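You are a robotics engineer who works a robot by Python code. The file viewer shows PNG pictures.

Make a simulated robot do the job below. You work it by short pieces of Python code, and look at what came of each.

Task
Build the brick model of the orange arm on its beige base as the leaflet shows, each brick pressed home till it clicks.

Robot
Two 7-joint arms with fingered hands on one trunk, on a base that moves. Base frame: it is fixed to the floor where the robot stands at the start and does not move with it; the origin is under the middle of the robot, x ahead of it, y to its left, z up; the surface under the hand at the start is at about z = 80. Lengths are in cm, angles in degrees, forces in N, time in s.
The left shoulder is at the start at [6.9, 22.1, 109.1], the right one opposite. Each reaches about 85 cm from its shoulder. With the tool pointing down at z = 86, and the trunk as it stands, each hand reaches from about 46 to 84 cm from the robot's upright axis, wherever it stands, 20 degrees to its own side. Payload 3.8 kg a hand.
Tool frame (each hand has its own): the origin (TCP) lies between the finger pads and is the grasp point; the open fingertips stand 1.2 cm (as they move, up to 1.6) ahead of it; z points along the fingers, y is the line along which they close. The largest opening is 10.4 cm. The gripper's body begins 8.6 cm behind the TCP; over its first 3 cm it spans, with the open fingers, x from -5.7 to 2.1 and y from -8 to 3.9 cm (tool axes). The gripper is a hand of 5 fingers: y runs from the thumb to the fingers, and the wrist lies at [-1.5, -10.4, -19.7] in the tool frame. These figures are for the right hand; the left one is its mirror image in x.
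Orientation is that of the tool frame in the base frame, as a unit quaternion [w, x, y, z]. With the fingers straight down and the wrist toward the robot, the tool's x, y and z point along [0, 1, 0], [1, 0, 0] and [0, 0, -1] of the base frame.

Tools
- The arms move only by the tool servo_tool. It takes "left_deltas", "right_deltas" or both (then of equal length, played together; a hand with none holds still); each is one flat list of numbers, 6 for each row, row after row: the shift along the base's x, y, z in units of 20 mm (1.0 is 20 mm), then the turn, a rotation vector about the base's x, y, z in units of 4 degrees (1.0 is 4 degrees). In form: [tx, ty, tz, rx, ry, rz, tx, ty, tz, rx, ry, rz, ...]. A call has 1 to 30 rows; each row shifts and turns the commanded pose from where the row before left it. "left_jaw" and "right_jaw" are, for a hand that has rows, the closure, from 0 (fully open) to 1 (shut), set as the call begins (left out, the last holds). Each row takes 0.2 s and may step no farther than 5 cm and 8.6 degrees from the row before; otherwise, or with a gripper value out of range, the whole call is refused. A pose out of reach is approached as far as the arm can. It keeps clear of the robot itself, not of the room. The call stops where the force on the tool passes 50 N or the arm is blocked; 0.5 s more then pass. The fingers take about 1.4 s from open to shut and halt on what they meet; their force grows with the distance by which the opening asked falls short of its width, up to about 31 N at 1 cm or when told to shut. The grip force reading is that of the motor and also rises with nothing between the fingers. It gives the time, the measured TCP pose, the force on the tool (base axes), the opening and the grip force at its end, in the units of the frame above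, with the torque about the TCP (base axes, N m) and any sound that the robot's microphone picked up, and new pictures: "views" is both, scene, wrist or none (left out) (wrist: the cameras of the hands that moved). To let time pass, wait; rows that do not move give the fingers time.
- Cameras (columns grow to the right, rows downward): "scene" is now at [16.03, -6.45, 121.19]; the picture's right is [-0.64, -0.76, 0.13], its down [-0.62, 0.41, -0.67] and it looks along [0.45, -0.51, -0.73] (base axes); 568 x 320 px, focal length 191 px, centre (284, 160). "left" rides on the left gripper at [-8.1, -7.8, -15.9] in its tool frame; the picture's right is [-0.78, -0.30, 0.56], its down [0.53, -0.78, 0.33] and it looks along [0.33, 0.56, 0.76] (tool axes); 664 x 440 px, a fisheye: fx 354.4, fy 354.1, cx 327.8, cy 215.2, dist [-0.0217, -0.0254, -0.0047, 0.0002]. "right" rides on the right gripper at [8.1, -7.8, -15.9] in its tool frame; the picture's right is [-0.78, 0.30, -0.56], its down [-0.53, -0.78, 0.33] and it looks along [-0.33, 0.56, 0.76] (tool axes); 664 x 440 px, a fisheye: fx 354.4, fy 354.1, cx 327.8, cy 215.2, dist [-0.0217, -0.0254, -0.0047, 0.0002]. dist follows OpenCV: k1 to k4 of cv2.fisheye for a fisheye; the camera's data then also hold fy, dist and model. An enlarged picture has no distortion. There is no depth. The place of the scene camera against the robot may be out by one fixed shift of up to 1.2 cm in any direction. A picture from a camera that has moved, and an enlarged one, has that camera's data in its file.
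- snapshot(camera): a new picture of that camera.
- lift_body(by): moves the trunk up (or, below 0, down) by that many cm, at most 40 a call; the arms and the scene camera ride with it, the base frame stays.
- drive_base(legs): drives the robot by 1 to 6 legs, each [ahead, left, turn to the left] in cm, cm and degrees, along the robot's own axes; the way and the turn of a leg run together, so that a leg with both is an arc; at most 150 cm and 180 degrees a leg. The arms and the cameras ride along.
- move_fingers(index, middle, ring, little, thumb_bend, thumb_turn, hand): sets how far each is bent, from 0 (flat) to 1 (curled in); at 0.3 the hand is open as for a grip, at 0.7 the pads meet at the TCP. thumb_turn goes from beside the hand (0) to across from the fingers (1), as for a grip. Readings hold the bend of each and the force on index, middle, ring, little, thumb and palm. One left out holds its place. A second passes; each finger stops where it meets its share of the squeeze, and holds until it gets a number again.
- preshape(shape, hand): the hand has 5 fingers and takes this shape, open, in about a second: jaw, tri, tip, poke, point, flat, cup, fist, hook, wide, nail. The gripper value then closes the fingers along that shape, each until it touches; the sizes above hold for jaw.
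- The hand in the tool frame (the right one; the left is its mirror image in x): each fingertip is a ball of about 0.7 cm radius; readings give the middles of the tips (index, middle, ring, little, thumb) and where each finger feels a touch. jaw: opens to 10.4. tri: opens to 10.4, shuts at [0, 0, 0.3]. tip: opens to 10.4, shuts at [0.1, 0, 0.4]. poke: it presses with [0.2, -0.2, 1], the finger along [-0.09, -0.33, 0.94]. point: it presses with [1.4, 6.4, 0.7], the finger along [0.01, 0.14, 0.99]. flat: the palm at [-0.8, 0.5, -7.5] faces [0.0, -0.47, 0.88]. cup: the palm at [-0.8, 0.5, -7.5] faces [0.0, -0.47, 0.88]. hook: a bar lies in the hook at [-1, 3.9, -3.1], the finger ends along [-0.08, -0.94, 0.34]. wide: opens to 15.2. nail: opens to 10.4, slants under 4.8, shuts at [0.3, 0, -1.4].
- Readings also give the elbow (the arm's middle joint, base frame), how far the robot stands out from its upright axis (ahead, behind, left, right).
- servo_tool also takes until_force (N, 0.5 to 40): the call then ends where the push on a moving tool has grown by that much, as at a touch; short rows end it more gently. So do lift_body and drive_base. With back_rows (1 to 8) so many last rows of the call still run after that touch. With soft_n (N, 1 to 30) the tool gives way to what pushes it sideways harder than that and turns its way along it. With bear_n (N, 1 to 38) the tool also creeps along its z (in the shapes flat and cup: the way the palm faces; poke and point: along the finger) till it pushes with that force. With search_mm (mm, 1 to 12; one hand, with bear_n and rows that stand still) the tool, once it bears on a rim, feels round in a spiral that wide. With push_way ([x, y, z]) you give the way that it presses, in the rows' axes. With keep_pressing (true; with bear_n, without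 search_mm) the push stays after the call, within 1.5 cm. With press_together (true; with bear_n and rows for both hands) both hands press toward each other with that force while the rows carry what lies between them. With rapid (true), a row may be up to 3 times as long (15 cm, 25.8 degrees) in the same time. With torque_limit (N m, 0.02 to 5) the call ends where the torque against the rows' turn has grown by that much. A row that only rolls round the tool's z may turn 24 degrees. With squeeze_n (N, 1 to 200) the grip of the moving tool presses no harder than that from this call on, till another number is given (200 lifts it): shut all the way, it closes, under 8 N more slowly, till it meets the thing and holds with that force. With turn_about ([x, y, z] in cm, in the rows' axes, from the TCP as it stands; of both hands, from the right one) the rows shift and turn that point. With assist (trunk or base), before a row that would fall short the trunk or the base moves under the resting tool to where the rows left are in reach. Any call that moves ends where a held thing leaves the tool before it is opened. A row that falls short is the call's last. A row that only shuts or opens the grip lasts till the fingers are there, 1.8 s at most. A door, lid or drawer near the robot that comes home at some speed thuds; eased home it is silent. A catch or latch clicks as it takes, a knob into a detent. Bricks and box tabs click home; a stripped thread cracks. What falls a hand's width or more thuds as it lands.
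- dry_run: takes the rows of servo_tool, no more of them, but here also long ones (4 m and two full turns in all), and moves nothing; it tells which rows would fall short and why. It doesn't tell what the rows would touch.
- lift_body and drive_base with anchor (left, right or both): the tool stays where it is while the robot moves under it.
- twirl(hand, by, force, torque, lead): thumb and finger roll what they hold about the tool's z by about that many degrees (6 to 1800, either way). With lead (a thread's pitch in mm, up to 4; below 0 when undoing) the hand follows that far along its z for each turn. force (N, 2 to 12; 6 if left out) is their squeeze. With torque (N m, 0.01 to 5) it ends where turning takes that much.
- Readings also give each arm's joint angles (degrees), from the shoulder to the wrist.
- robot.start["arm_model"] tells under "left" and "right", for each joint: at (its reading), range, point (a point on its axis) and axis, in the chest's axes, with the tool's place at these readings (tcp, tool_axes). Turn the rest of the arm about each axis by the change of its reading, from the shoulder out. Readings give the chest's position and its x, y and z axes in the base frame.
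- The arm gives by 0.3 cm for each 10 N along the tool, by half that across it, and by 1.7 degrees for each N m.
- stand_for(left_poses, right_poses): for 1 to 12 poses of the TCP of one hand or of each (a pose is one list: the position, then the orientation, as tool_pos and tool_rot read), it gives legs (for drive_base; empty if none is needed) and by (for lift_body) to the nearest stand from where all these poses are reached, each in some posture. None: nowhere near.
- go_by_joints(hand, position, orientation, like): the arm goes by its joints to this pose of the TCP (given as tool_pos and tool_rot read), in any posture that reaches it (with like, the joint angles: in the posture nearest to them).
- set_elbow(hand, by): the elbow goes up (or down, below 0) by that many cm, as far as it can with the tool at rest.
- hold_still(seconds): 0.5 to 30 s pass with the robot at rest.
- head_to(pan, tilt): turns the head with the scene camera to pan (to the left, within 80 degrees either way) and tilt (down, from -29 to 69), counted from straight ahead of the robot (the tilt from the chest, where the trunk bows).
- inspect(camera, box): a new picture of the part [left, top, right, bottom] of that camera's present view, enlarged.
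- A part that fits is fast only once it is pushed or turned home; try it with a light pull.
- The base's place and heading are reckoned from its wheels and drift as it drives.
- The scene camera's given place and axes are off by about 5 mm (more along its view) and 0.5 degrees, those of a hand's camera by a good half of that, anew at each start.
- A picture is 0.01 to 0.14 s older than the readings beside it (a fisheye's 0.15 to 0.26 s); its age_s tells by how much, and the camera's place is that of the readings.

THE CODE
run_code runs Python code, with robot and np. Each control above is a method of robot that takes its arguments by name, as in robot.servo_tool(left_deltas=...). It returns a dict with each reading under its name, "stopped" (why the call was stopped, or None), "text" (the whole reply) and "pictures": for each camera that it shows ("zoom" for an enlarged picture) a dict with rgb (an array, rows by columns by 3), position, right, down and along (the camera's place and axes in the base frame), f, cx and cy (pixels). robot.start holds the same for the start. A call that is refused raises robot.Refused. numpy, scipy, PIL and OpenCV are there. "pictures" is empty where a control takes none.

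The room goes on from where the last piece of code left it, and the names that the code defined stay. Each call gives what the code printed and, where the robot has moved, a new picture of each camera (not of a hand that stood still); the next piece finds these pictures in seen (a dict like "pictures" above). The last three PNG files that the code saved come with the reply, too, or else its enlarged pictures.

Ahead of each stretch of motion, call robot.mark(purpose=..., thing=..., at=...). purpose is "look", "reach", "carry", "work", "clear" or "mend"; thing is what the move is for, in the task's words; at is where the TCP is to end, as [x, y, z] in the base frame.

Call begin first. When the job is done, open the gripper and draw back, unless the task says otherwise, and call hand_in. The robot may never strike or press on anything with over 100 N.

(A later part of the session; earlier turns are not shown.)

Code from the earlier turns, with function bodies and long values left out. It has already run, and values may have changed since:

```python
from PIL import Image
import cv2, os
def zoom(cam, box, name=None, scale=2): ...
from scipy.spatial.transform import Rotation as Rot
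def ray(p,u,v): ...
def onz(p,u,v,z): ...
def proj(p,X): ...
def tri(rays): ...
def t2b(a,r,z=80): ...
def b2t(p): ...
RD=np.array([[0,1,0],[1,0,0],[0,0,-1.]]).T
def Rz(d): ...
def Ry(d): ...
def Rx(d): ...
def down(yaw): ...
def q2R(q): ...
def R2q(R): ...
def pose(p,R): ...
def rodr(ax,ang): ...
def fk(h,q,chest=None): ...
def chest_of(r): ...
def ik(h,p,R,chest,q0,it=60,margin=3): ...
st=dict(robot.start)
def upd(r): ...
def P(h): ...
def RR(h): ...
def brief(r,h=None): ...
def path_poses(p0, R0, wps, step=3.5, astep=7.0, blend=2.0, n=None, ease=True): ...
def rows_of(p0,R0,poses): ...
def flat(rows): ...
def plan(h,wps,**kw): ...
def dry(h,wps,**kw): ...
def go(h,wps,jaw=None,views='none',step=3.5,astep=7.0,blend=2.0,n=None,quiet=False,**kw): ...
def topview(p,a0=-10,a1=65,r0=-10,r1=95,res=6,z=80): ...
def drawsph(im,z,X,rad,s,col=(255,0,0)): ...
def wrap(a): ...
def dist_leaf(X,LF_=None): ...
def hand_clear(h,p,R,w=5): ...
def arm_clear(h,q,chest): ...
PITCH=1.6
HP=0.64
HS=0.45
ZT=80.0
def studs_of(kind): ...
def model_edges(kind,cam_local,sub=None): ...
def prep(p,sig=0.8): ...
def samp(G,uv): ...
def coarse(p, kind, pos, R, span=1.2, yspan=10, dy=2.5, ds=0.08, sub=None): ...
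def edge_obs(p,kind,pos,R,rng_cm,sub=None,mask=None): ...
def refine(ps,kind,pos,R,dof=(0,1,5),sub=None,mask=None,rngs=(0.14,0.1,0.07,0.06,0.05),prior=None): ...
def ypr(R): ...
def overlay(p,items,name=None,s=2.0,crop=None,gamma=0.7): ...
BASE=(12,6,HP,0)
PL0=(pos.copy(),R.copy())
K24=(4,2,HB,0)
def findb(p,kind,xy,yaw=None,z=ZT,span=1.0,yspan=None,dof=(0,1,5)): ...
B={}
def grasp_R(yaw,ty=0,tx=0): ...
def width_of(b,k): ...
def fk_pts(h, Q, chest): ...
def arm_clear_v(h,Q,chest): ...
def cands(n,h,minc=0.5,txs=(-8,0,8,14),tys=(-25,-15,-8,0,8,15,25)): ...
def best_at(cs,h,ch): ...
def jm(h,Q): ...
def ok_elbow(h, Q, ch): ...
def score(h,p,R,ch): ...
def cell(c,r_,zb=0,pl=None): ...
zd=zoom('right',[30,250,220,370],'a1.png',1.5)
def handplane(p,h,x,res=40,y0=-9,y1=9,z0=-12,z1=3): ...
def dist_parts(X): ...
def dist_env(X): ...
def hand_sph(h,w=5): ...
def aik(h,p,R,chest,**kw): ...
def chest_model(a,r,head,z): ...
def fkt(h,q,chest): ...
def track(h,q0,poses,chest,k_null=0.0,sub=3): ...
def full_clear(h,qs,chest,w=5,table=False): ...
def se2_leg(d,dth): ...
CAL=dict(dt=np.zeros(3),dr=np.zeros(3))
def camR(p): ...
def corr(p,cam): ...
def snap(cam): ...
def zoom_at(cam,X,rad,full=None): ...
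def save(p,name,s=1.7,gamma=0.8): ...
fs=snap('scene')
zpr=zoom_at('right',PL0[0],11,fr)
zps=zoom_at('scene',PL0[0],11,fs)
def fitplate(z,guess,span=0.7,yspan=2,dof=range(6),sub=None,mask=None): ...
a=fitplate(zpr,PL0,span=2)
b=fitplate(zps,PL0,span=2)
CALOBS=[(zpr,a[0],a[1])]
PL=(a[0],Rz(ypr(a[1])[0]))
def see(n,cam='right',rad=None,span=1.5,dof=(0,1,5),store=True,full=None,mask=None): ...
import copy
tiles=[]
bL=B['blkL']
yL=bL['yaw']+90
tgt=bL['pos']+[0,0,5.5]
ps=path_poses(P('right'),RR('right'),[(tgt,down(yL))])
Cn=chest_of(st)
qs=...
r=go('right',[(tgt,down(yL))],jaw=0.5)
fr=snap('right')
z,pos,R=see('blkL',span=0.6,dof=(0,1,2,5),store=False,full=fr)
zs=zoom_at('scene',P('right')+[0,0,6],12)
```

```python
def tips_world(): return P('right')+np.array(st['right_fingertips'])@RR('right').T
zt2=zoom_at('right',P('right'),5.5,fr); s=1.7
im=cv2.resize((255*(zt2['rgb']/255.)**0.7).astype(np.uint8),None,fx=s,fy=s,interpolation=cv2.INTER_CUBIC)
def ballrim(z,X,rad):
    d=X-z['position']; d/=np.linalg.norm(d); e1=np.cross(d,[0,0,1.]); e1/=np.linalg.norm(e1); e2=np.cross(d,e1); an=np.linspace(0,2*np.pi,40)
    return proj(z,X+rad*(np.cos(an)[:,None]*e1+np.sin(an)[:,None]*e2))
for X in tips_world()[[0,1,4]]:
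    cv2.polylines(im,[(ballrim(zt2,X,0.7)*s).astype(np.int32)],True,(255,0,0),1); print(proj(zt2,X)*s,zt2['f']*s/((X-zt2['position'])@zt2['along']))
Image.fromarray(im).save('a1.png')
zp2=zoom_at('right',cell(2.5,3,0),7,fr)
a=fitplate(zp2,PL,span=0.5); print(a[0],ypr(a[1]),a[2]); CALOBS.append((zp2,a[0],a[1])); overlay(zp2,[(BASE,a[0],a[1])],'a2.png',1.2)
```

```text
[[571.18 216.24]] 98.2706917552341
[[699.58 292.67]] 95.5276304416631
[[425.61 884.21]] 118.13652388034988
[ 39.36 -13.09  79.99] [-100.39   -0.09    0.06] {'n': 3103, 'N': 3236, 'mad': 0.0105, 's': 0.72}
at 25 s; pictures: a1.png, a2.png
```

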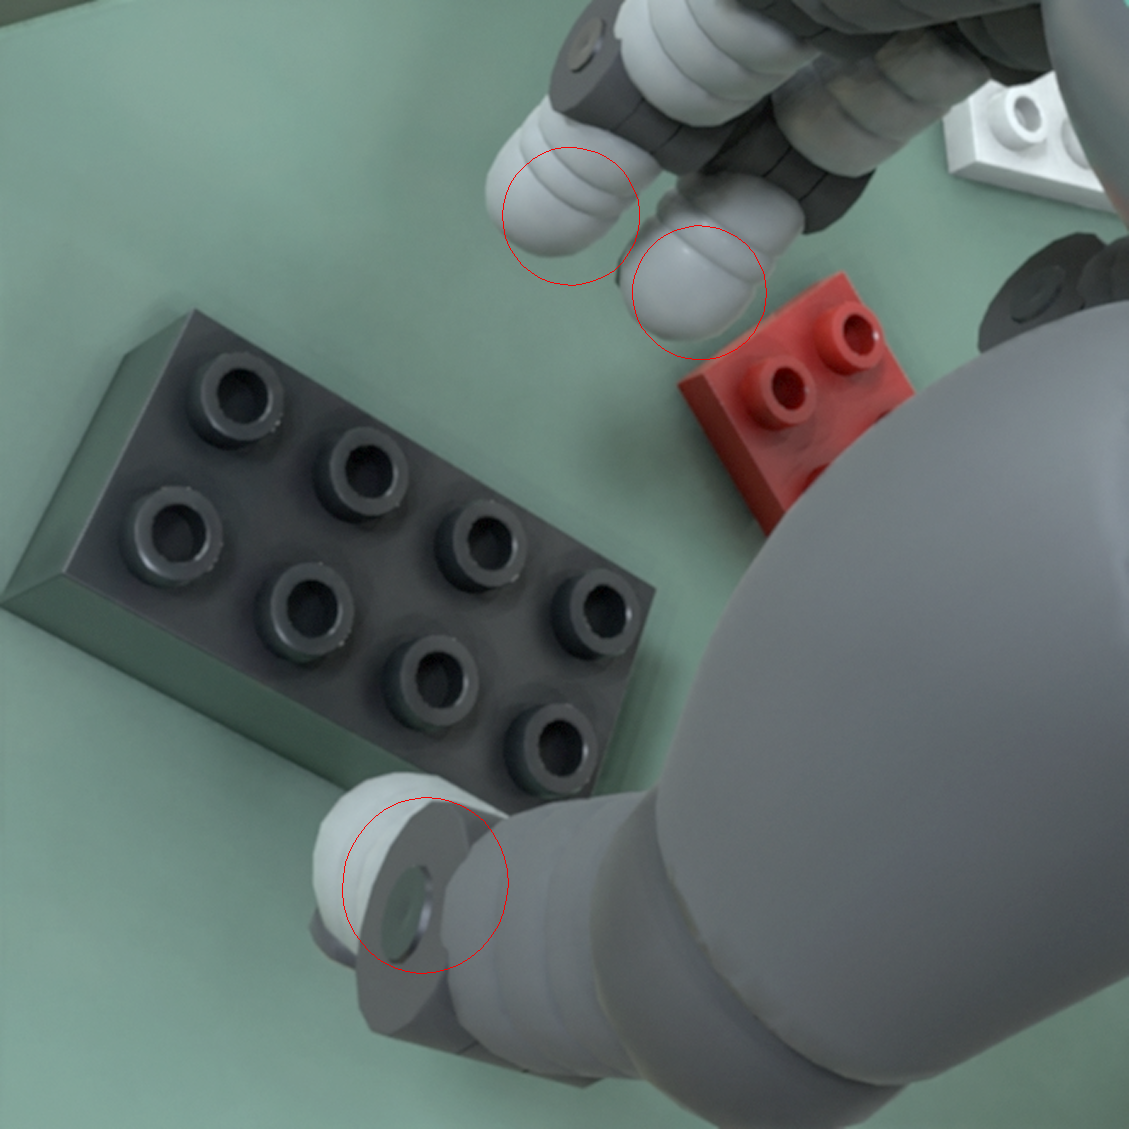

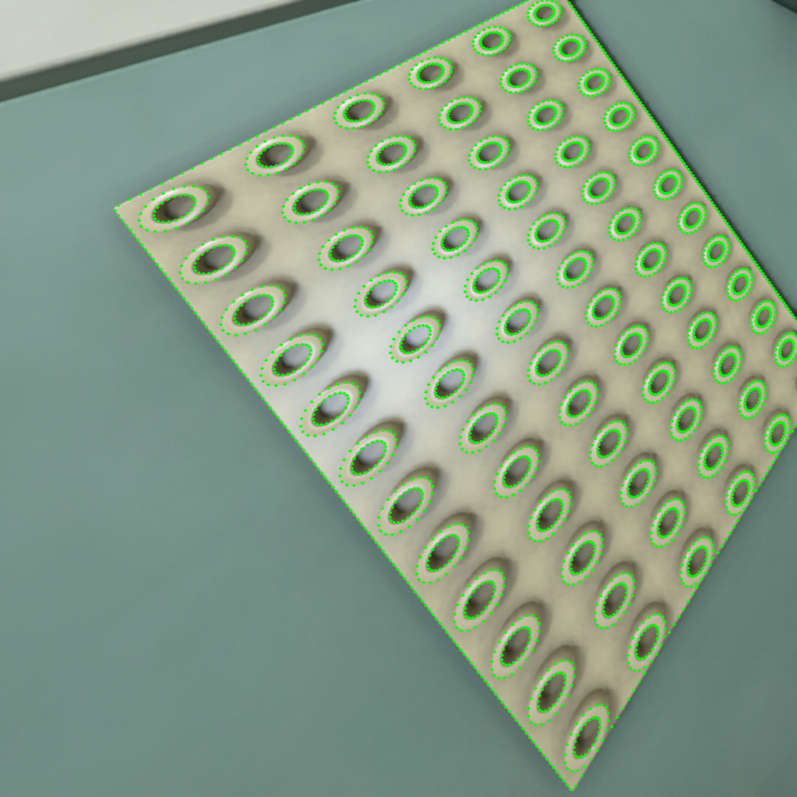

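```python
CAL['dt']=np.array([0.17,0.24,0.0])
fr=snap('right'); z,pos,R=see('blkL',span=0.6,dof=(0,1,2,5),full=fr)
g=np.r_[pos[:2],81.75]; Rg=down(B['blkL']['yaw']+90)
r=go('right',[(g,Rg)],step=2.0)
def grip(h='right',jaw=1.0,n=1,**kw):
    r=upd(robot.servo_tool(**{h+'_deltas':[0.0]*6*n,h+'_jaw':float(jaw)},**kw)); brief(r,h); print('  tips',r[h+'_fingertips'],r[h+'_bend']); return r
r=grip()
fr=snap('right'); z=zoom_at('right',P('right'),5,fr); save(z,'a1.png')
```

```text
blkL right [ 53.93 -14.03  79.91] moved [-0.05 -0.37 -0.09] ypr [-73.35   0.     0.  ] was -73.2 {'n': 511, 'N': 541, 'mad': 0.0084, 's': 0.67}
right pos [54.03, -13.97, 81.79] ypr [16.83 -0.04 -0.25] F [0.6, -0.3, 0.1] T [-0.01, 0.0, -0.02] w 5.16 g 0.0 ff [0.0, 0.1, 0.0, 0.1, 0.0, 0.0] q [2.0, 45.2, -33.6, 91.3, 1.7, -55.7, 77.7] elb [35.6, -47.13, 115.31]
 t 26.1 stopped None base [0.37, -23.55, 50.8] chest [-1.3, -26.02, 136.69] {"right joints allow a turn about the tool's z of": [130.0, -50.0], 'stops so far': 1}
right pos [54.03, -13.99, 81.8] ypr [16.83 -0.04 -0.25] F [0.9, 0.3, 0.6] T [0.03, 0.01, 0.02] w 2.44 g 31.0 ff [15.3, 13.7, 0.0, 0.0, 29.1, 0.1] q [2.0, 45.2, -33.5, 91.3, 1.6, -55.7, 77.8] elb [35.6, -47.13, 115.31]
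 t 27.7 stopped None base [0.37, -23.55, 50.8] chest [-1.29, -26.03, 136.69] {'left_mean force': [0.08, -0.03, 0.04], 'right_mean force': [0.04, -0.03, 0.04], 'right_touch': [[1.04, 1.26, 0.34], [-0.88, 1.43, 0.31], None, None, [0.0, -1.8, 0.25]], "right joints allow a turn about the tool's z of": [130.0, -50.0], 'stops so far': 1}
  tips [[0.95, 1.69, 0.36], [-0.94, 1.8, 0.27], [-2.45, -0.72, -5.87], [-3.58, -0.8, -6.54], [-0.14, -2.21, 0.35]] [0.62, 0.62, 0.97, 0.98, 0.58, 1.0]
at 28 s; pictures: scene, right, a1.png
```

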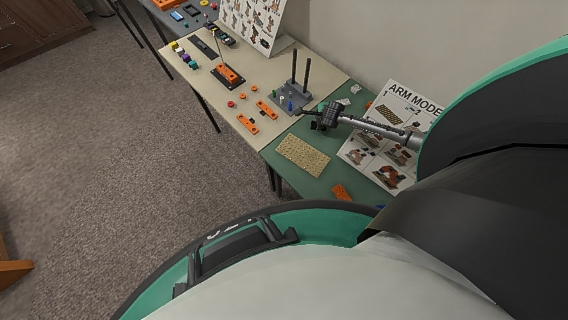

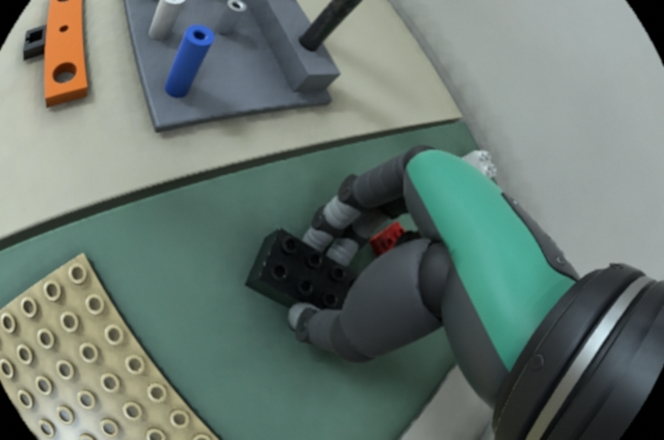

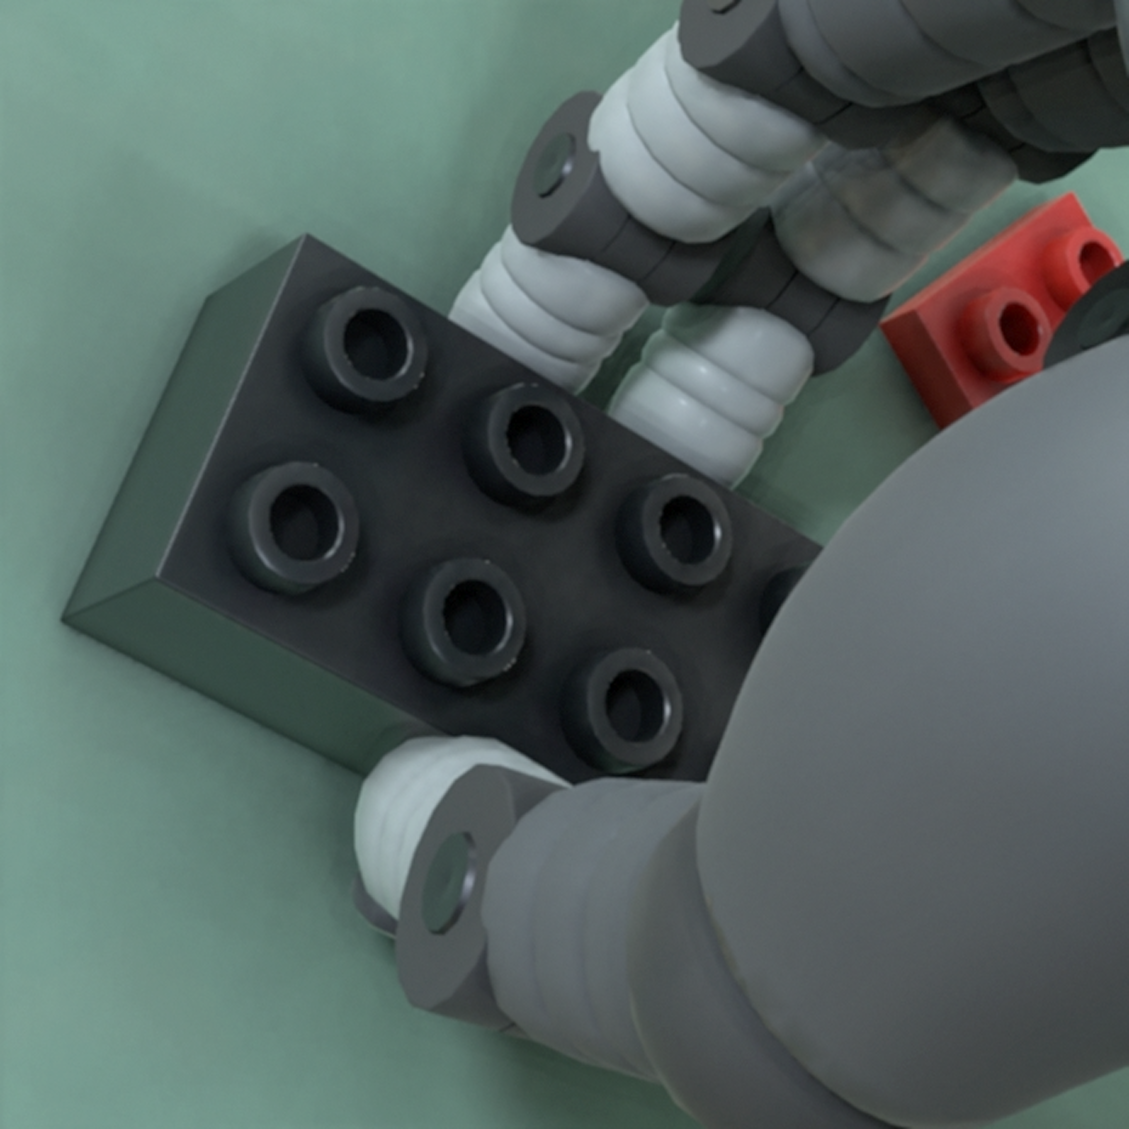

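```python
def thumb_mask(extra=0.15):
    p0,R0_=P('right'),RR('right'); tp=np.array(st['right_fingertips'])[4]; yt=-tp[1]
    s=np.array([(tp[0],tp[1],tp[2],0.75),(tp[0],tp[1]-0.4,tp[2]-1.2,0.85),(0,tp[1]-0.8,-2.2,1.0),(0,-yt*0.7-1.6,-3.6,1.0),(0,-yt*0.5-2.4,-5.2,1.35),(-0.1,-yt*0.3-2.7,-6.8,1.7),(-0.2,-3.2,-8.2,2.0)])
    C_=p0+s[:,:3]@R0_.T
    def m(p,W):
        if p.get('cam')!='right': return np.ones(len(W),bool)
        d=W-p['position']; L=np.linalg.norm(d,axis=1); d=d/L[:,None]; c=C_-p['position']; t=d@c.T
        dist=np.sqrt(np.maximum((c*c).sum(1)[None]-t*t,0))
        return ~((dist<s[:,3]+extra)&(t<L[:,None])).any(1)
    return m
def fit_held(z,kind,pos,R,span=0.5,mask=None):
    mask=mask or thumb_mask()
    s,pos,R=coarse(z,kind,pos,R,span=span,yspan=6,dy=1.5,ds=0.06)
    pos,R,info,_=refine(z,kind,pos,R,dof=(0,1,2,5),mask=mask,rngs=(0.2,0.14,0.1))
    pos,R,info,obs=refine(z,kind,pos,R,dof=range(6),mask=mask,rngs=(0.14,0.1,0.07,0.05,0.04,0.04)); info['s']=round(float(s),2)
    return pos,R,info,obs
def show_obs(z,obs_list,name,s=1.6,gamma=0.6):
    im=cv2.resize((255*(z['rgb']/255.)**gamma).astype(np.uint8),None,fx=s,fy=s,interpolation=cv2.INTER_CUBIC)
    for k,(o,pos,R) in enumerate(obs_list):
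        for x,y in proj(z,pos+o['pts']@R.T)*s-0.5: cv2.circle(im,(int(round(x*16)),int(round(y*16))),18,[(0,255,0),(255,0,255),(0,255,255),(255,255,0)][k%4],-1,cv2.LINE_AA,4)
    if name: Image.fromarray(im).save(name)
    return im
pos,R,info,obs=fit_held(z,K24,B['blkL']['pos'],Rz(B['blkL']['yaw'])); print(pos,ypr(R),info)
HELD=dict(n='blkL',kind=K24,p=RR('right').T@(pos-P('right')),R=RR('right').T@R); print(HELD['p'])
show_obs(z,[(obs[0],pos,R)],'a1.png',1.2)
def slot(c,r_,zb,yaw=0,pl=None):
    pos,R=pl or PL
    return pos+R@np.array([(c-5.5)*PITCH,(r_-2.5)*PITCH,HP+zb]),R@Rz(yaw)
def tool_for(bp,bR):
    Rt=bR@HELD['R'].T; return bp-Rt@HELD['p'],Rt
a=fitplate(zoom_at('right',cell(2.5,3,0),7,fr),PL,span=0.6); print(a[0],ypr(a[1]),a[2]); PL=(a[0],Rz(ypr(a[1])[0]))
bp,bR=slot(8.5,3.5,0); tp,tR=tool_for(bp,bR); print(tp,ypr(tR@RD.T))
wps=[(P('right')+[0,0,5],RR('right')),(tp+[0,0,4.2],tR),(tp+[0,0,1.1],tR)]
def sim(wps,w=5,show=True,**kw):
    ps=path_poses(P('right'),RR('right'),wps,**kw); Cn=chest_of(st); qs,e=track('right',st['right_joint angles'],ps,Cn)
    a,hc=full_clear('right',qs,Cn,w); q0=np.vstack([st['right_joint angles'],qs])
    if show: print('sim rows',len(ps),'err %.2f'%e.max(),'jm %.0f'%jm('right',qs).min(),'maxstep %.0f'%np.abs(np.diff(q0,axis=0)).max(),'arm clr %.1f hand clr %.1f'%(a.min(),hc.min()),'self',ok_elbow('right',qs,Cn).all(),'qend',qs[-1].round())
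    return qs,e,a,hc
sim(wps,step=2.5); dry('right',wps,step=2.5)
```

```text
[ 53.68 -14.17  79.79] [-71.76  -0.61   0.68] {'n': 349, 'N': 532, 'mad': 0.0049, 's': 0.47}
[-0.06 -0.39  2.01]
[ 39.26 -13.42  79.87] [-100.23   -0.16    0.01] {'n': 2773, 'N': 3229, 'mad': 0.0105, 's': 0.56}
[ 40.39 -18.46  82.51] [-11.64   0.65   0.34]
sim rows 10 err 0.01 jm 25 maxstep 5 arm clr 10.1 hand clr 4.0 self True qend [-12.  37. -34. 111. -14. -88. 107.]
10 rows: every row is in reach
right
at 28 s; pictures: scene, a1.png
```

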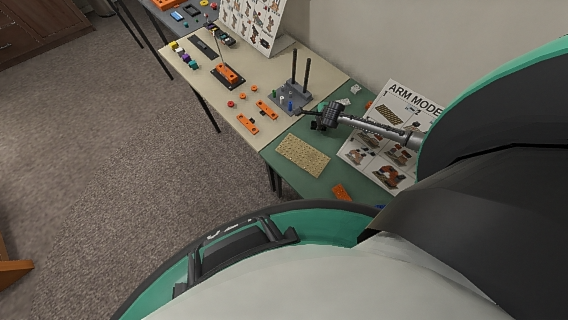

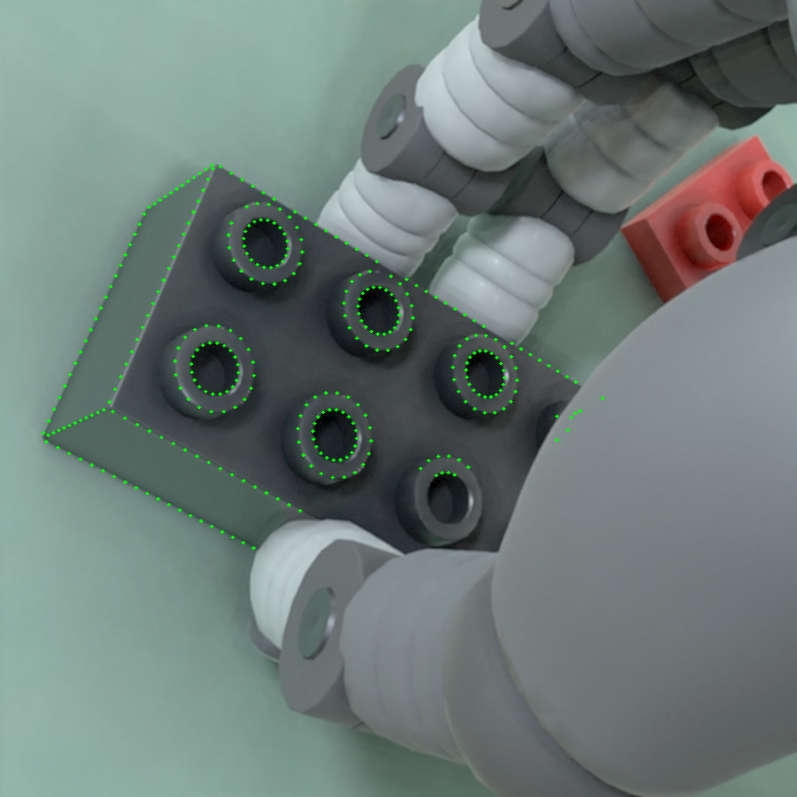

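```python
robot.mark(purpose='carry',thing='black 2x4 brick',at=[float(x) for x in tp])
r=go('right',wps,step=2.5)
PLACED=[]   # (kind,c,r,zb,yaw)
def box_mask(items,grow=0.06):
    # hides points behind bricks (boxes incl. studs)
    def m(p,W):
        ok=np.ones(len(W),bool)
        for kind,pos,R in items:
            o=R.T@(p['position']-pos); e=(W-pos)@R; d=e-o; d[np.abs(d)<1e-9]=1e-9
            for lo,hi in (([-kind[0]*0.8-grow,-kind[1]*0.8-grow,0],[kind[0]*0.8+grow,kind[1]*0.8+grow,kind[2]]),([-kind[0]*0.8+0.3,-kind[1]*0.8+0.3,0],[kind[0]*0.8-0.3,kind[1]*0.8-0.3,kind[2]+HS])):
                t1=(np.array(lo)-o)/d; t2=(np.array(hi)-o)/d; tn=np.minimum(t1,t2).max(1); tf=np.maximum(t1,t2).min(1)
                ok&=~((tn<tf)&(tn<1-0.004))
        return ok
    return m
def finger_mask():
    p0,R0_=P('right'),RR('right'); T=np.array(st['right_fingertips']); s=[]
    for t in T[:2]: s+=[(t[0],t[1],t[2],0.75),(t[0],t[1]+0.7,-0.7,0.8),(t[0]+0.1,t[1]+1.2,-1.6,0.95),(t[0]+0.2,t[1]*0.8+2,-2.8,0.95),(t[0]+0.3,t[1]*0.6+2.7,-4,1.0),(t[0]+0.4,3.3,-6,1.1)]
    s+=[(-2.7,1.5,-3.8,1.3),(-2.7,0,-4,1.3),(0.3,1.5,-8.5,2.3),(0,-1,-10,2.6)]
    s=np.array(s); C_=p0+s[:,:3]@R0_.T
    def m(p,W):
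        if p.get('cam')!='right': return np.ones(len(W),bool)
        d=W-p['position']; L=np.linalg.norm(d,axis=1); d=d/L[:,None]; c=C_-p['position']; t=d@c.T
        dist=np.sqrt(np.maximum((c*c).sum(1)[None]-t*t,0))
        return ~((dist<s[:,3]+0.1)&(t<L[:,None])).any(1)
    return m
def held_world(): return P('right')+RR('right')@HELD['p'],RR('right')@HELD['R']
fr=snap('right'); hp,hR=held_world(); z=zoom_at('right',hp+[0,0,1],5,fr)
pos,R,info,obs=fit_held(z,K24,hp,hR,span=0.3); print(pos,ypr(R),info,pos-hp)
zP=zoom_at('right',slot(6,2.5,0)[0],8.5,fr)
tm,fm,bm=thumb_mask(),finger_mask(),box_mask([(K24,pos,R)]); mk=lambda p,W: tm(p,W)&fm(p,W)&bm(p,W)
s,pp,pR=coarse(zP,BASE,PL[0],PL[1],span=0.6,yspan=1,dy=0.5)
pp,pR,info,ob2=refine([zP,z],BASE,pp,pR,dof=range(6),mask=mk); print(pp,ypr(pR),info)
CALOBS.append((zP,pp,pR))
bp,bR=slot(8.5,3.5,0,pl=(pp,pR)); print('error in plate axes',bR.T@(pos-bp),ypr(bR.T@R))
show_obs(z,[(obs[0],pos,R),(ob2[1],pp,pR)],'a1.png',1.4); show_obs(zP,[(ob2[0],pp,pR)],'a2.png',1.4)
```

```text
right pos [40.49, -18.52, 83.45] ypr [-11.93   0.78   0.49] F [0.0, -0.9, 0.2] T [-0.01, -0.02, 0.01] w 2.05 g 30.7 ff [17.0, 12.9, 0.1, 0.0, 29.8, 0.0] q [-12.1, 37.6, -33.8, 110.7, -12.7, -87.4, 107.1] elb [29.55, -49.48, 112.84]
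 t 30.1 stopped None base [0.37, -23.55, 50.8] chest [-1.27, -26.02, 136.7] {'right_touch': [[0.79, 1.39, 0.41], [-0.99, 1.47, 0.36], None, None, [0.03, -1.82, 0.3]], "right joints allow a turn about the tool's z of": [70.0, -100.0], 'stops so far': 1}
[ 40.27 -18.46  81.55] [-103.42   -1.09   -0.59] {'n': 344, 'N': 531, 'mad': 0.0069, 's': 0.43} [0.19 0.02 0.11]
[ 39.3  -13.11  79.57] [-100.16   -0.06    0.04] {'n': 2785, 'N': 6738, 'mad': 0.0078}
error in plate axes [0.3  0.3  1.34] [-3.26 -1.03 -0.63]
at 30 s; pictures: scene, right, a1.png, a2.png
```

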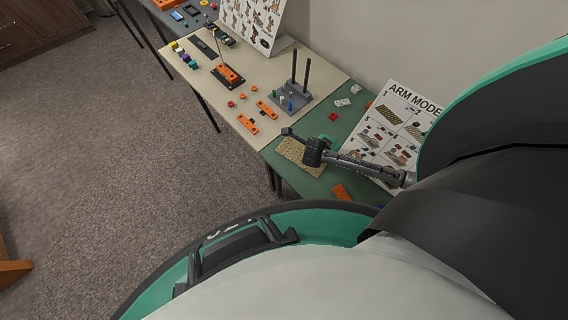

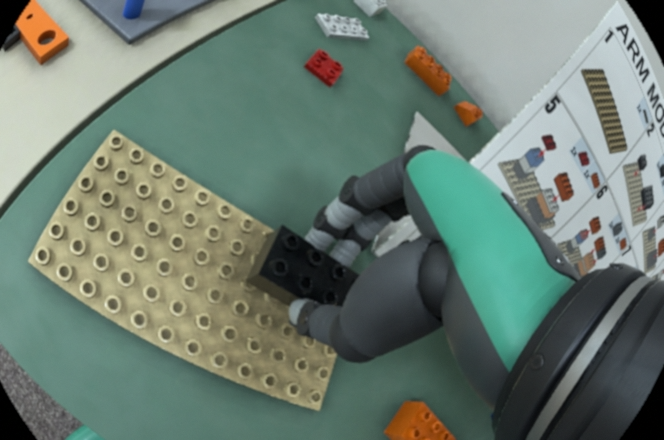

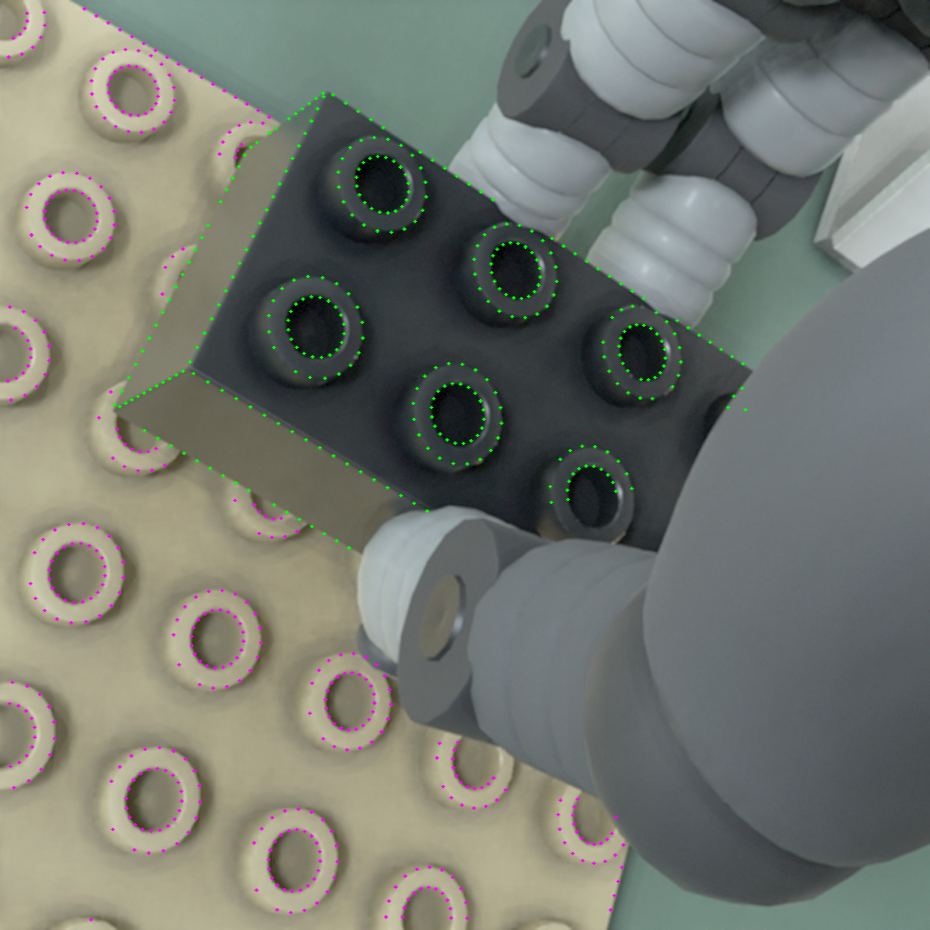

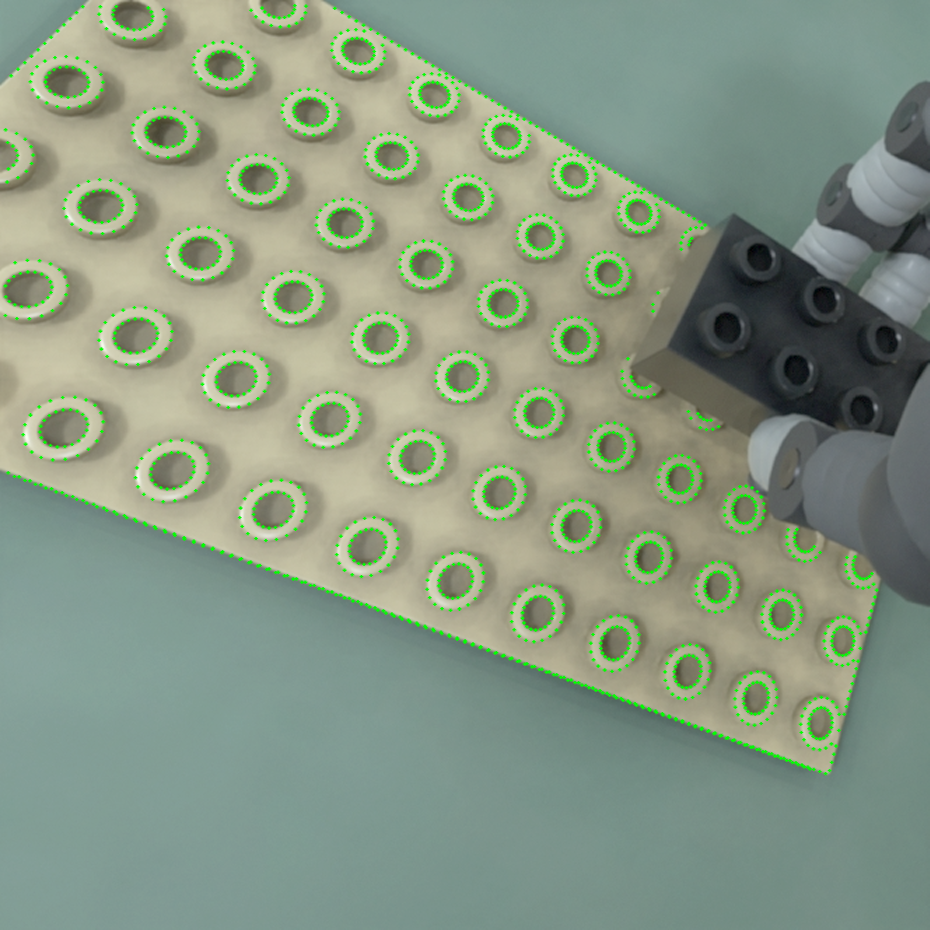

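```python
def placed_world(pl): return [(k,)+slot(c,r_,zb,yw,pl) for k,c,r_,zb,yw in PLACED]
def measure(c,r_,zb,yaw=0,pics=True,span=0.3):
    global PL
    kind=HELD['kind']; fr=snap('right'); hp,hR=held_world(); z=zoom_at('right',hp+[0,0,0.8],max(4.5,kind[0]*0.8+1.3),fr)
    tm,fm=thumb_mask(),finger_mask()
    pos,R,info,obs=fit_held(z,kind,hp,hR,span=span,mask=tm)
    HELD['p']=RR('right').T@(pos-P('right')); HELD['R']=RR('right').T@R
    zP=zoom_at('right',(PL[0]+slot(c,r_,0)[0])/2,10,fr)
    bm=box_mask([(kind,pos,R)]+placed_world(PL)); mk=lambda p,W: tm(p,W)&fm(p,W)&bm(p,W)
    s,pp,pR=coarse(zP,BASE,PL[0],PL[1],span=0.6,yspan=1.5,dy=0.5)
    pp,pR,i2,ob2=refine(zP,BASE,pp,pR,dof=(0,1,2,5),mask=mk,rngs=(0.2,0.14,0.1))
    pp,pR,i2,ob2=refine([zP,z],BASE,pp,pR,dof=range(6),mask=mk)
    PL=(pp,pR); bp,bR=slot(c,r_,zb,yaw)
    print('held',info,'shift in hand',RR('right').T@(pos-hp),ypr(hR.T@R),'| plate',pp,ypr(pR),i2,round(float(s),2))
    print('ERROR plate axes',pR.T@(pos-bp),'ypr',ypr(pR.T@R@Rz(-yaw)))
    if pics: show_obs(z,[(obs[0],pos,R),(ob2[1],pp,pR)],'a1.png',1.3)
    return dict(pos=pos,R=R,bp=bp,bR=bR,z=z,zP=zP)
def rel_move(dp,dR,about,n=2,**kw):
    p0,R0_=P('right'),RR('right'); p1=about+dR@(p0-about)+dp
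    rows=rows_of(p0,R0_,path_poses(p0,R0_,[(p1,dR@R0_)],n=n,ease=False))
    r=upd(robot.servo_tool(right_deltas=flat(rows),**kw)); brief(r,'right'); return r
def align(m,h,n=2,**kw):
    return rel_move(m['bp']+h*m['bR'][:,2]-m['pos'],m['bR']@m['R'].T,m['pos'],n=n,**kw)
PL=(pp,pR); HELD['p']=RR('right').T@(pos-P('right')); HELD['R']=RR('right').T@R
r=align(dict(pos=pos,R=R,bp=bp,bR=bR),0.62)
m=measure(8.5,3.5,0)
```

```text
right pos [40.2, -18.35, 82.76] ypr [-8.67  0.27  1.44] F [-0.6, -0.4, -0.2] T [0.03, -0.02, 0.04] w 2.05 g 31.4 ff [16.0, 14.8, 0.0, 0.1, 30.7, 0.0] q [-12.6, 38.3, -35.1, 110.2, -14.3, -84.2, 106.9] elb [29.28, -49.76, 112.84]
 t 30.8 stopped None base [0.37, -23.55, 50.8] chest [-1.3, -26.03, 136.7] {'right_touch': [[0.82, 1.5, 0.39], [-1.01, 1.38, 0.39], None, None, [-0.17, -1.75, 0.34]], "right joints allow a turn about the tool's z of": [80.0, -100.0], 'stops so far': 1}
held {'n': 341, 'N': 531, 'mad': 0.0065, 's': 0.44} shift in hand [ 0.09 -0.18  0.  ] [ 0.37 -0.08 -0.07] | plate [ 38.94 -13.05  79.68] [-99.15   0.41   0.05] {'n': 2400, 'N': 6684, 'mad': 0.008} 0.48
ERROR plate axes [0.1  0.1  0.57] ypr [-0.65 -0.6  -0.22]
at 31 s; pictures: scene, right, a1.png
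```

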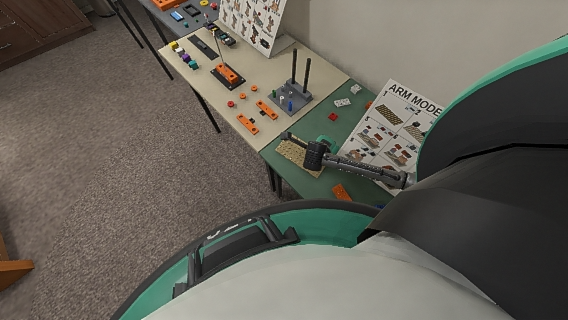

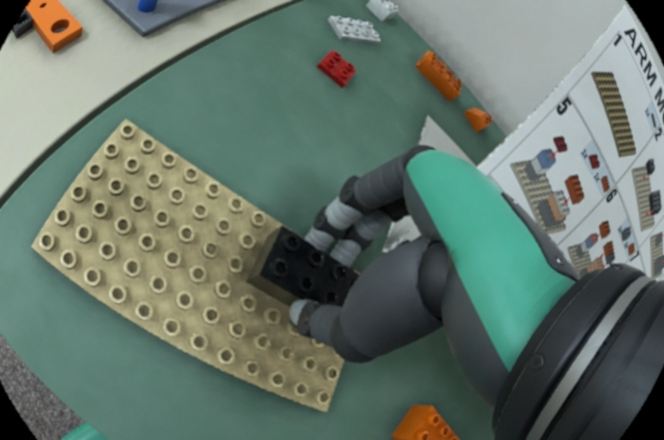

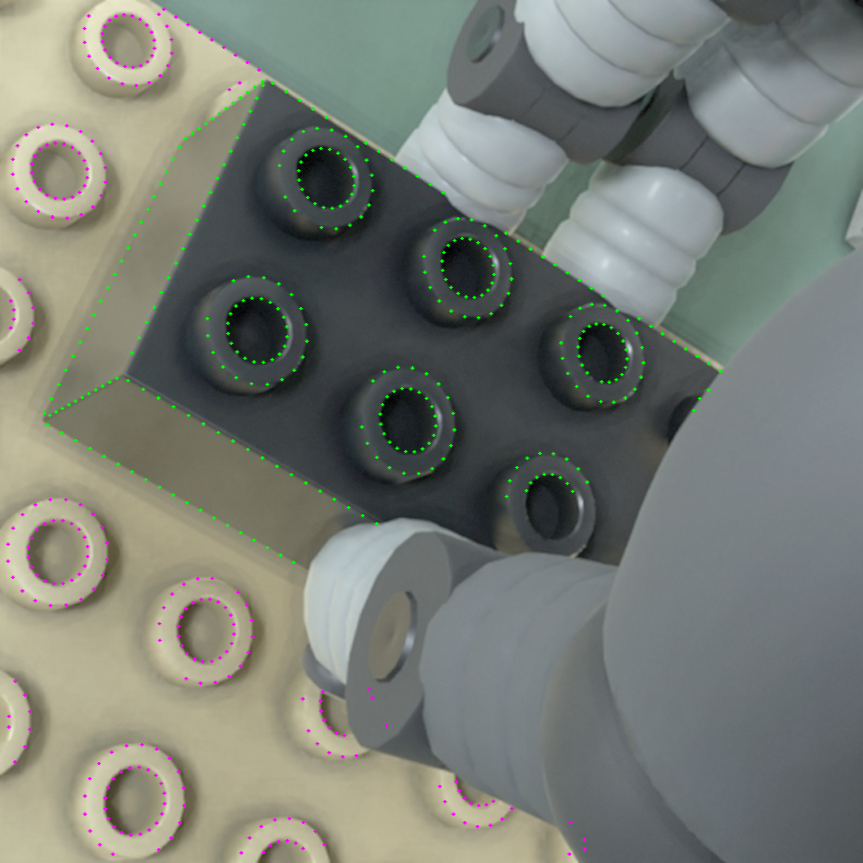

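```python
np.set_printoptions(precision=3)
for zz in (m['z'],m['zP'],snap('right'),snap('right')):
    print(zz['raw'][0],ypr(zz['raw'][1]),zz['f'],zz['cx'],zz['cy'],zz.get('age_s'),RR('right').T@(zz['raw'][0]-P('right')))
tm,fm=thumb_mask(),finger_mask(); bm=box_mask([(K24,m['pos'],m['R'])]); mk=lambda p,W: tm(p,W)&fm(p,W)&bm(p,W)
for zz in (m['z'],m['zP']):
    pp,pR,i2,ob=refine(zz,BASE,PL[0],PL[1],dof=range(6),mask=mk); print(pp,ypr(pR),i2)
show_obs(m['zP'],[(ob[0],pp,pR)],'a2.png',1.4)
m=measure(8.5,3.5,0)
```

```text
[33.6  -9.36 98.9 ] [ -77.968  -32.339 -156.197] 1576.0 406.8 15.3 0.201 [  8.295  -7.956 -15.899]
[33.6  -9.36 98.9 ] [ -77.968  -32.339 -156.197] 628.7 514.0 170.1 0.201 [  8.295  -7.956 -15.899]
[33.6  -9.36 98.9 ] [ -77.968  -32.339 -156.197] 354.4 327.8 215.2 0.201 [  8.295  -7.956 -15.899]
[33.6  -9.36 98.9 ] [ -77.968  -32.339 -156.197] 354.4 327.8 215.2 0.201 [  8.295  -7.956 -15.899]
[ 38.946 -13.046  79.681] [-99.129   0.489   0.041] {'n': 269, 'N': 3342, 'mad': 0.0076}
[ 38.943 -13.047  79.686] [-99.156   0.402   0.057] {'n': 2134, 'N': 3342, 'mad': 0.0081}
held {'n': 345, 'N': 531, 'mad': 0.0067, 's': 0.46} shift in hand [ 0.001 -0.002 -0.005] [-0.008 -0.037 -0.032] | plate [ 38.943 -13.046  79.686] [-99.157   0.402   0.043] {'n': 2452, 'N': 6684, 'mad': 0.008} 0.51
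ERROR plate axes [0.103 0.093 0.577] ypr [-0.651 -0.636 -0.24 ]
at 31 s; pictures: a2.png, a1.png
```

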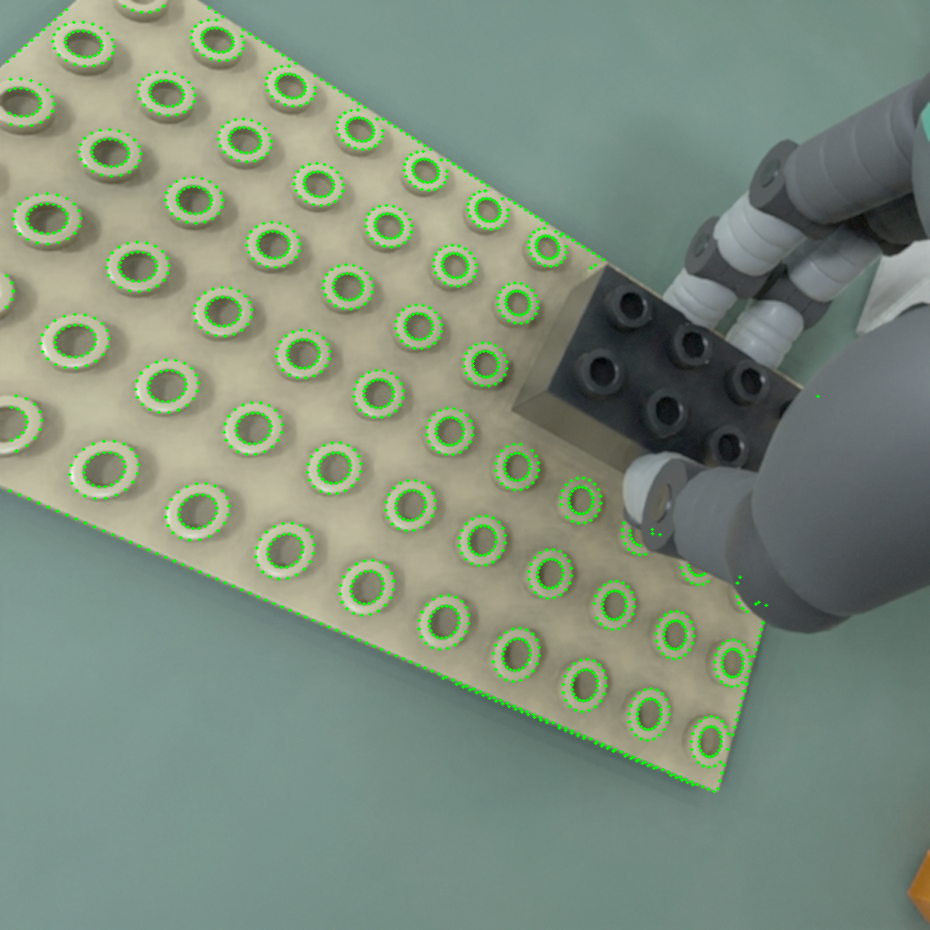

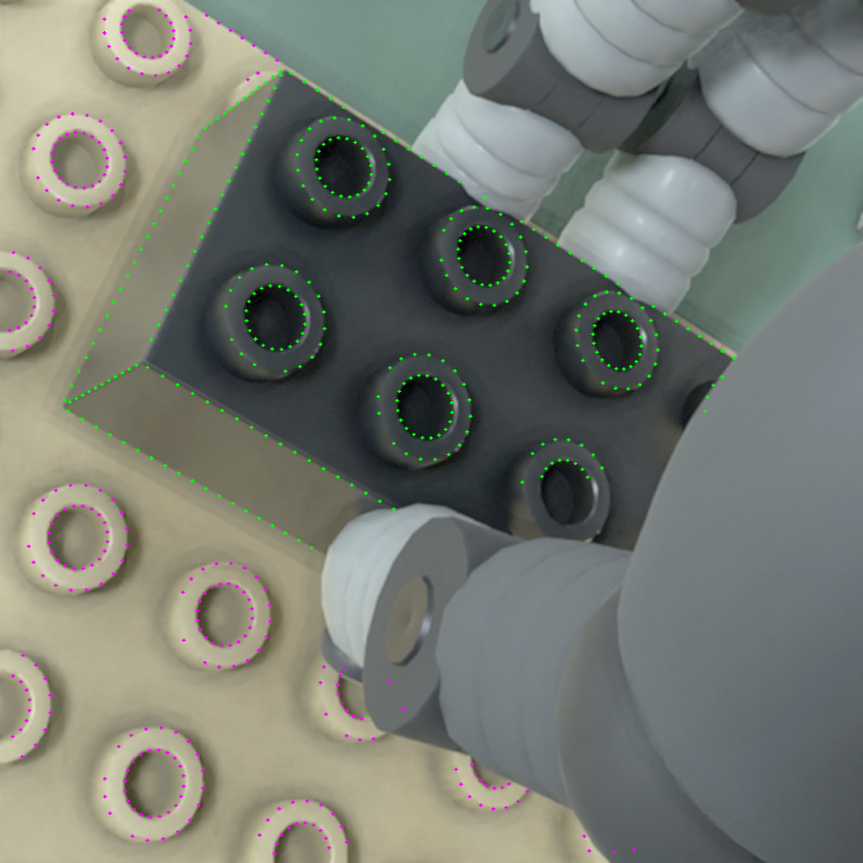

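```python
r=upd(robot.hold_still(seconds=0.5)); brief(r,'right')
m=measure(8.5,3.5,0,pics=False); print(m['z']['raw'][0],ypr(m['z']['raw'][1]),RR('right').T@(m['z']['raw'][0]-P('right')))
```

```text
right pos [40.19, -18.35, 82.77] ypr [-8.755  0.36   1.516] F [-0.9, 0.4, 0.1] T [0.01, -0.01, 0.01] w 2.05 g 30.9 ff [15.9, 14.7, 0.0, 0.1, 30.7, 0.1] q [-12.6, 38.3, -35.1, 110.3, -14.2, -84.2, 106.9] elb [29.28, -49.76, 112.84]
 t 31.3 stopped None base [0.37, -23.55, 50.8] chest [-1.3, -26.02, 136.7] {'left_mean force': [-0.2, -0.31, -0.22], 'right_mean force': [0.48, -0.04, -0.32], 'right_touch': [[0.78, 1.46, 0.39], [-1.1, 1.43, 0.42], None, None, [-0.1, -1.82, 0.23]], 'stops so far': 1}
held {'n': 344, 'N': 531, 'mad': 0.0062, 's': 0.43} shift in hand [-0.042  0.    -0.002] [ 1.198  0.032 -0.054] | plate [ 39.145 -13.113  79.942] [-100.365   -0.097    0.034] {'n': 2473, 'N': 6680, 'mad': 0.0082} 0.41
ERROR plate axes [ 0.086 -0.026  0.29 ] ypr [ 1.67  -0.025 -0.38 ]
[33.6  -9.37 98.93] [ -77.978  -32.274 -156.222] [  8.296  -7.981 -15.896]
at 31 s; pictures: scene, 124_zoom.png, 125_zoom.png
```

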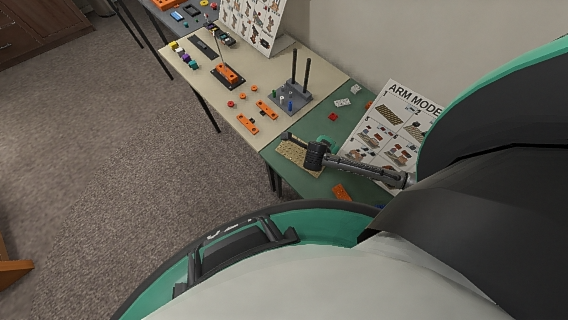

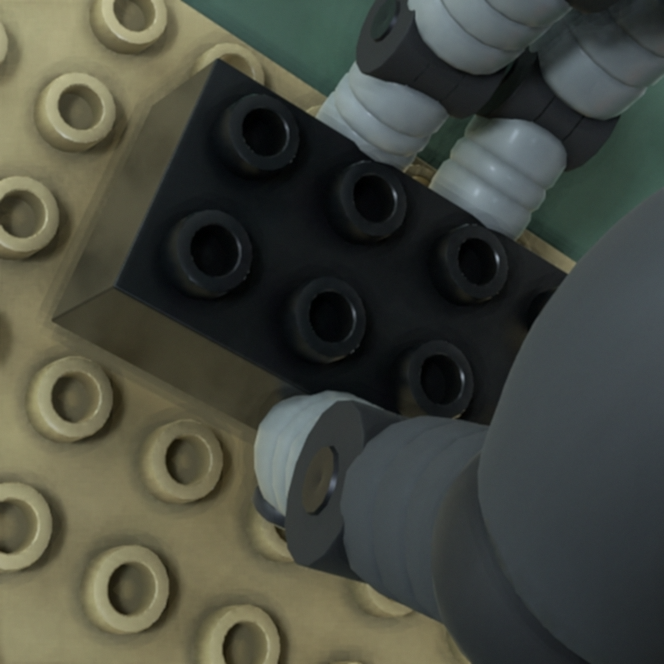

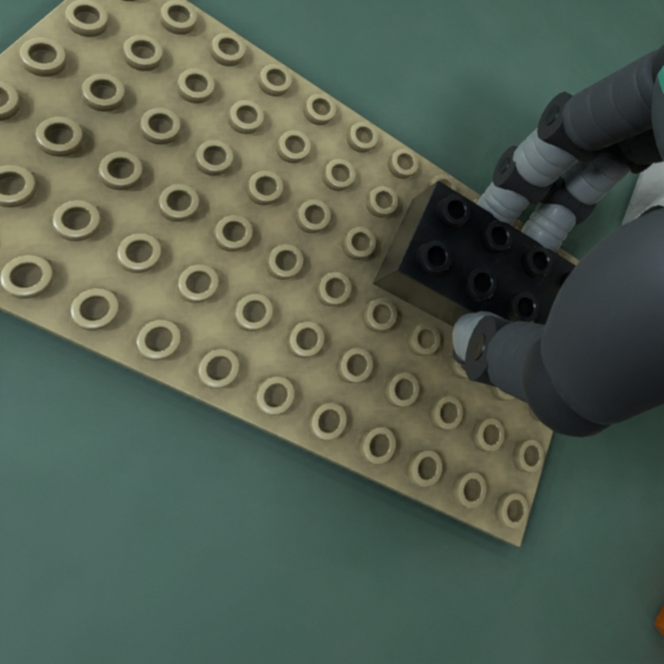

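```python
np.set_printoptions(precision=2)
robot.mark(purpose='work',thing='black 2x4 brick',at=[float(x) for x in P('right')-[0,0,0.3]])
p0,R0_=P('right'),RR('right'); dR=m['bR']@m['R'].T; p1=m['pos']+dR@(p0-m['pos'])+(m['bp']+0.25*m['bR'][:,2]-m['pos'])
ps=[(p1,dR@R0_)]+[(p1-[0,0,0.15*k],dR@R0_) for k in range(1,8)]
r=upd(robot.servo_tool(right_deltas=flat(rows_of(p0,R0_,ps)),until_force=20)); print(r['text'])
```

```text
time: 33.6
left_tool_pos: [34.71, 14.52, 136.84]
left_tool_rot: [0.0, 0.337, 0.941, 0.001]
left_ft_force: [0.6, 0.1, -0.2]
left_torque: [0.01, -0.01, 0.01]
left_gripper_width: 10.35
left_grip_force: 0.1
left_shape: jaw
left_bend: [0.3, 0.3, 0.3, 0.3, 0.3, 0.97]
left_finger forces: [0.1, 0.0, 0.1, 0.1, 0.0, 0.0]
left_fingertips: [[-0.61, 5.79, 0.29], [1.09, 5.99, 0.32], [2.76, 5.97, -0.01], [4.32, 5.76, -1.94], [-0.03, -5.93, 0.22]]
left_joint angles: [82.1, 3.3, -44.6, 84.5, 35.1, -113.8, 49.2]
left_elbow: [2.98, 13.45, 134.73]
right_tool_pos: [40.22, -17.98, 82.73]
right_tool_rot: [-0.005, 0.768, 0.64, 0.014]
right_ft_force: [-0.1, 0.2, 2.5]
right_torque: [0.03, 0.01, 0.01]
right_gripper_width: 2.1
right_grip_force: 31.9
right_shape: tri
right_bend: [0.62, 0.62, 1.0, 1.0, 0.58, 1.0]
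right_finger forces: [16.5, 15.7, 0.1, 0.0, 31.7, 0.0]
right_fingertips: [[0.81, 1.82, 0.44], [-1.11, 1.75, 0.28], [-2.5, -0.45, -6.57], [-3.69, -0.53, -7.0], [-0.24, -2.24, 0.27]]
right_touch: [[0.88, 1.41, 0.46], [-1.1, 1.36, 0.32], -, -, [-0.05, -1.82, 0.33]]
right_joint angles: [-12.2, 36.8, -35.1, 109.4, -15.7, -85.4, 107.8]
right_elbow: [28.98, -49.24, 112.55]
right joints allow a turn about the tool's z of: [80.0, -100.0]
trunk travel left (down, up): [-43.7, 1.9]
robot x, y, heading: [0.38, -23.54, 50.8]
stands out: [58.9, 37.0, 35.7, 46.1]
chest position: [-1.33, -26.03, 136.69]
chest axes: [[0.6355, 0.7721, -0.0014], [-0.7721, 0.6355, -0.0001], [0.0008, 0.0012, 1.0]]
head pan, tilt: [-24.9, 65.9]
stops so far: 1
stopped in row 8 (right hand): the force on the tool changed by as much as was asked; the commanded pose now lies on the row's line, as far along as the tool got
at 34 s; pictures: scene
```

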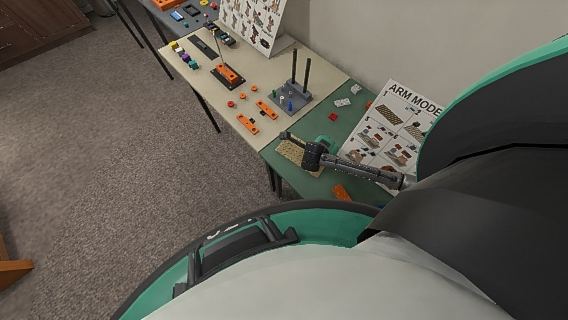

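```python
print(rows_of(p0,R0_,ps)[0])
m=measure(8.5,3.5,0); print(RR('right').T@(m['z']['raw'][0]-P('right')),HELD['p'])
```

```text
[ 0.01  0.04 -0.02 -0.01 -0.1  -0.42]
held {'n': 354, 'N': 531, 'mad': 0.0069, 's': 0.34} shift in hand [-0.25  0.33 -0.15] [ 1.03 -0.57 -0.09] | plate [ 39.34 -13.18  80.07] [-100.51   -0.19    0.18] {'n': 2489, 'N': 6676, 'mad': 0.0082} 0.5
ERROR plate axes [-0.07  0.1   0.25] ypr [ 1.2  -0.43  0.34]
[  8.14  -7.66 -15.99] [-0.22 -0.06  1.74]
at 34 s; pictures: a1.png
```

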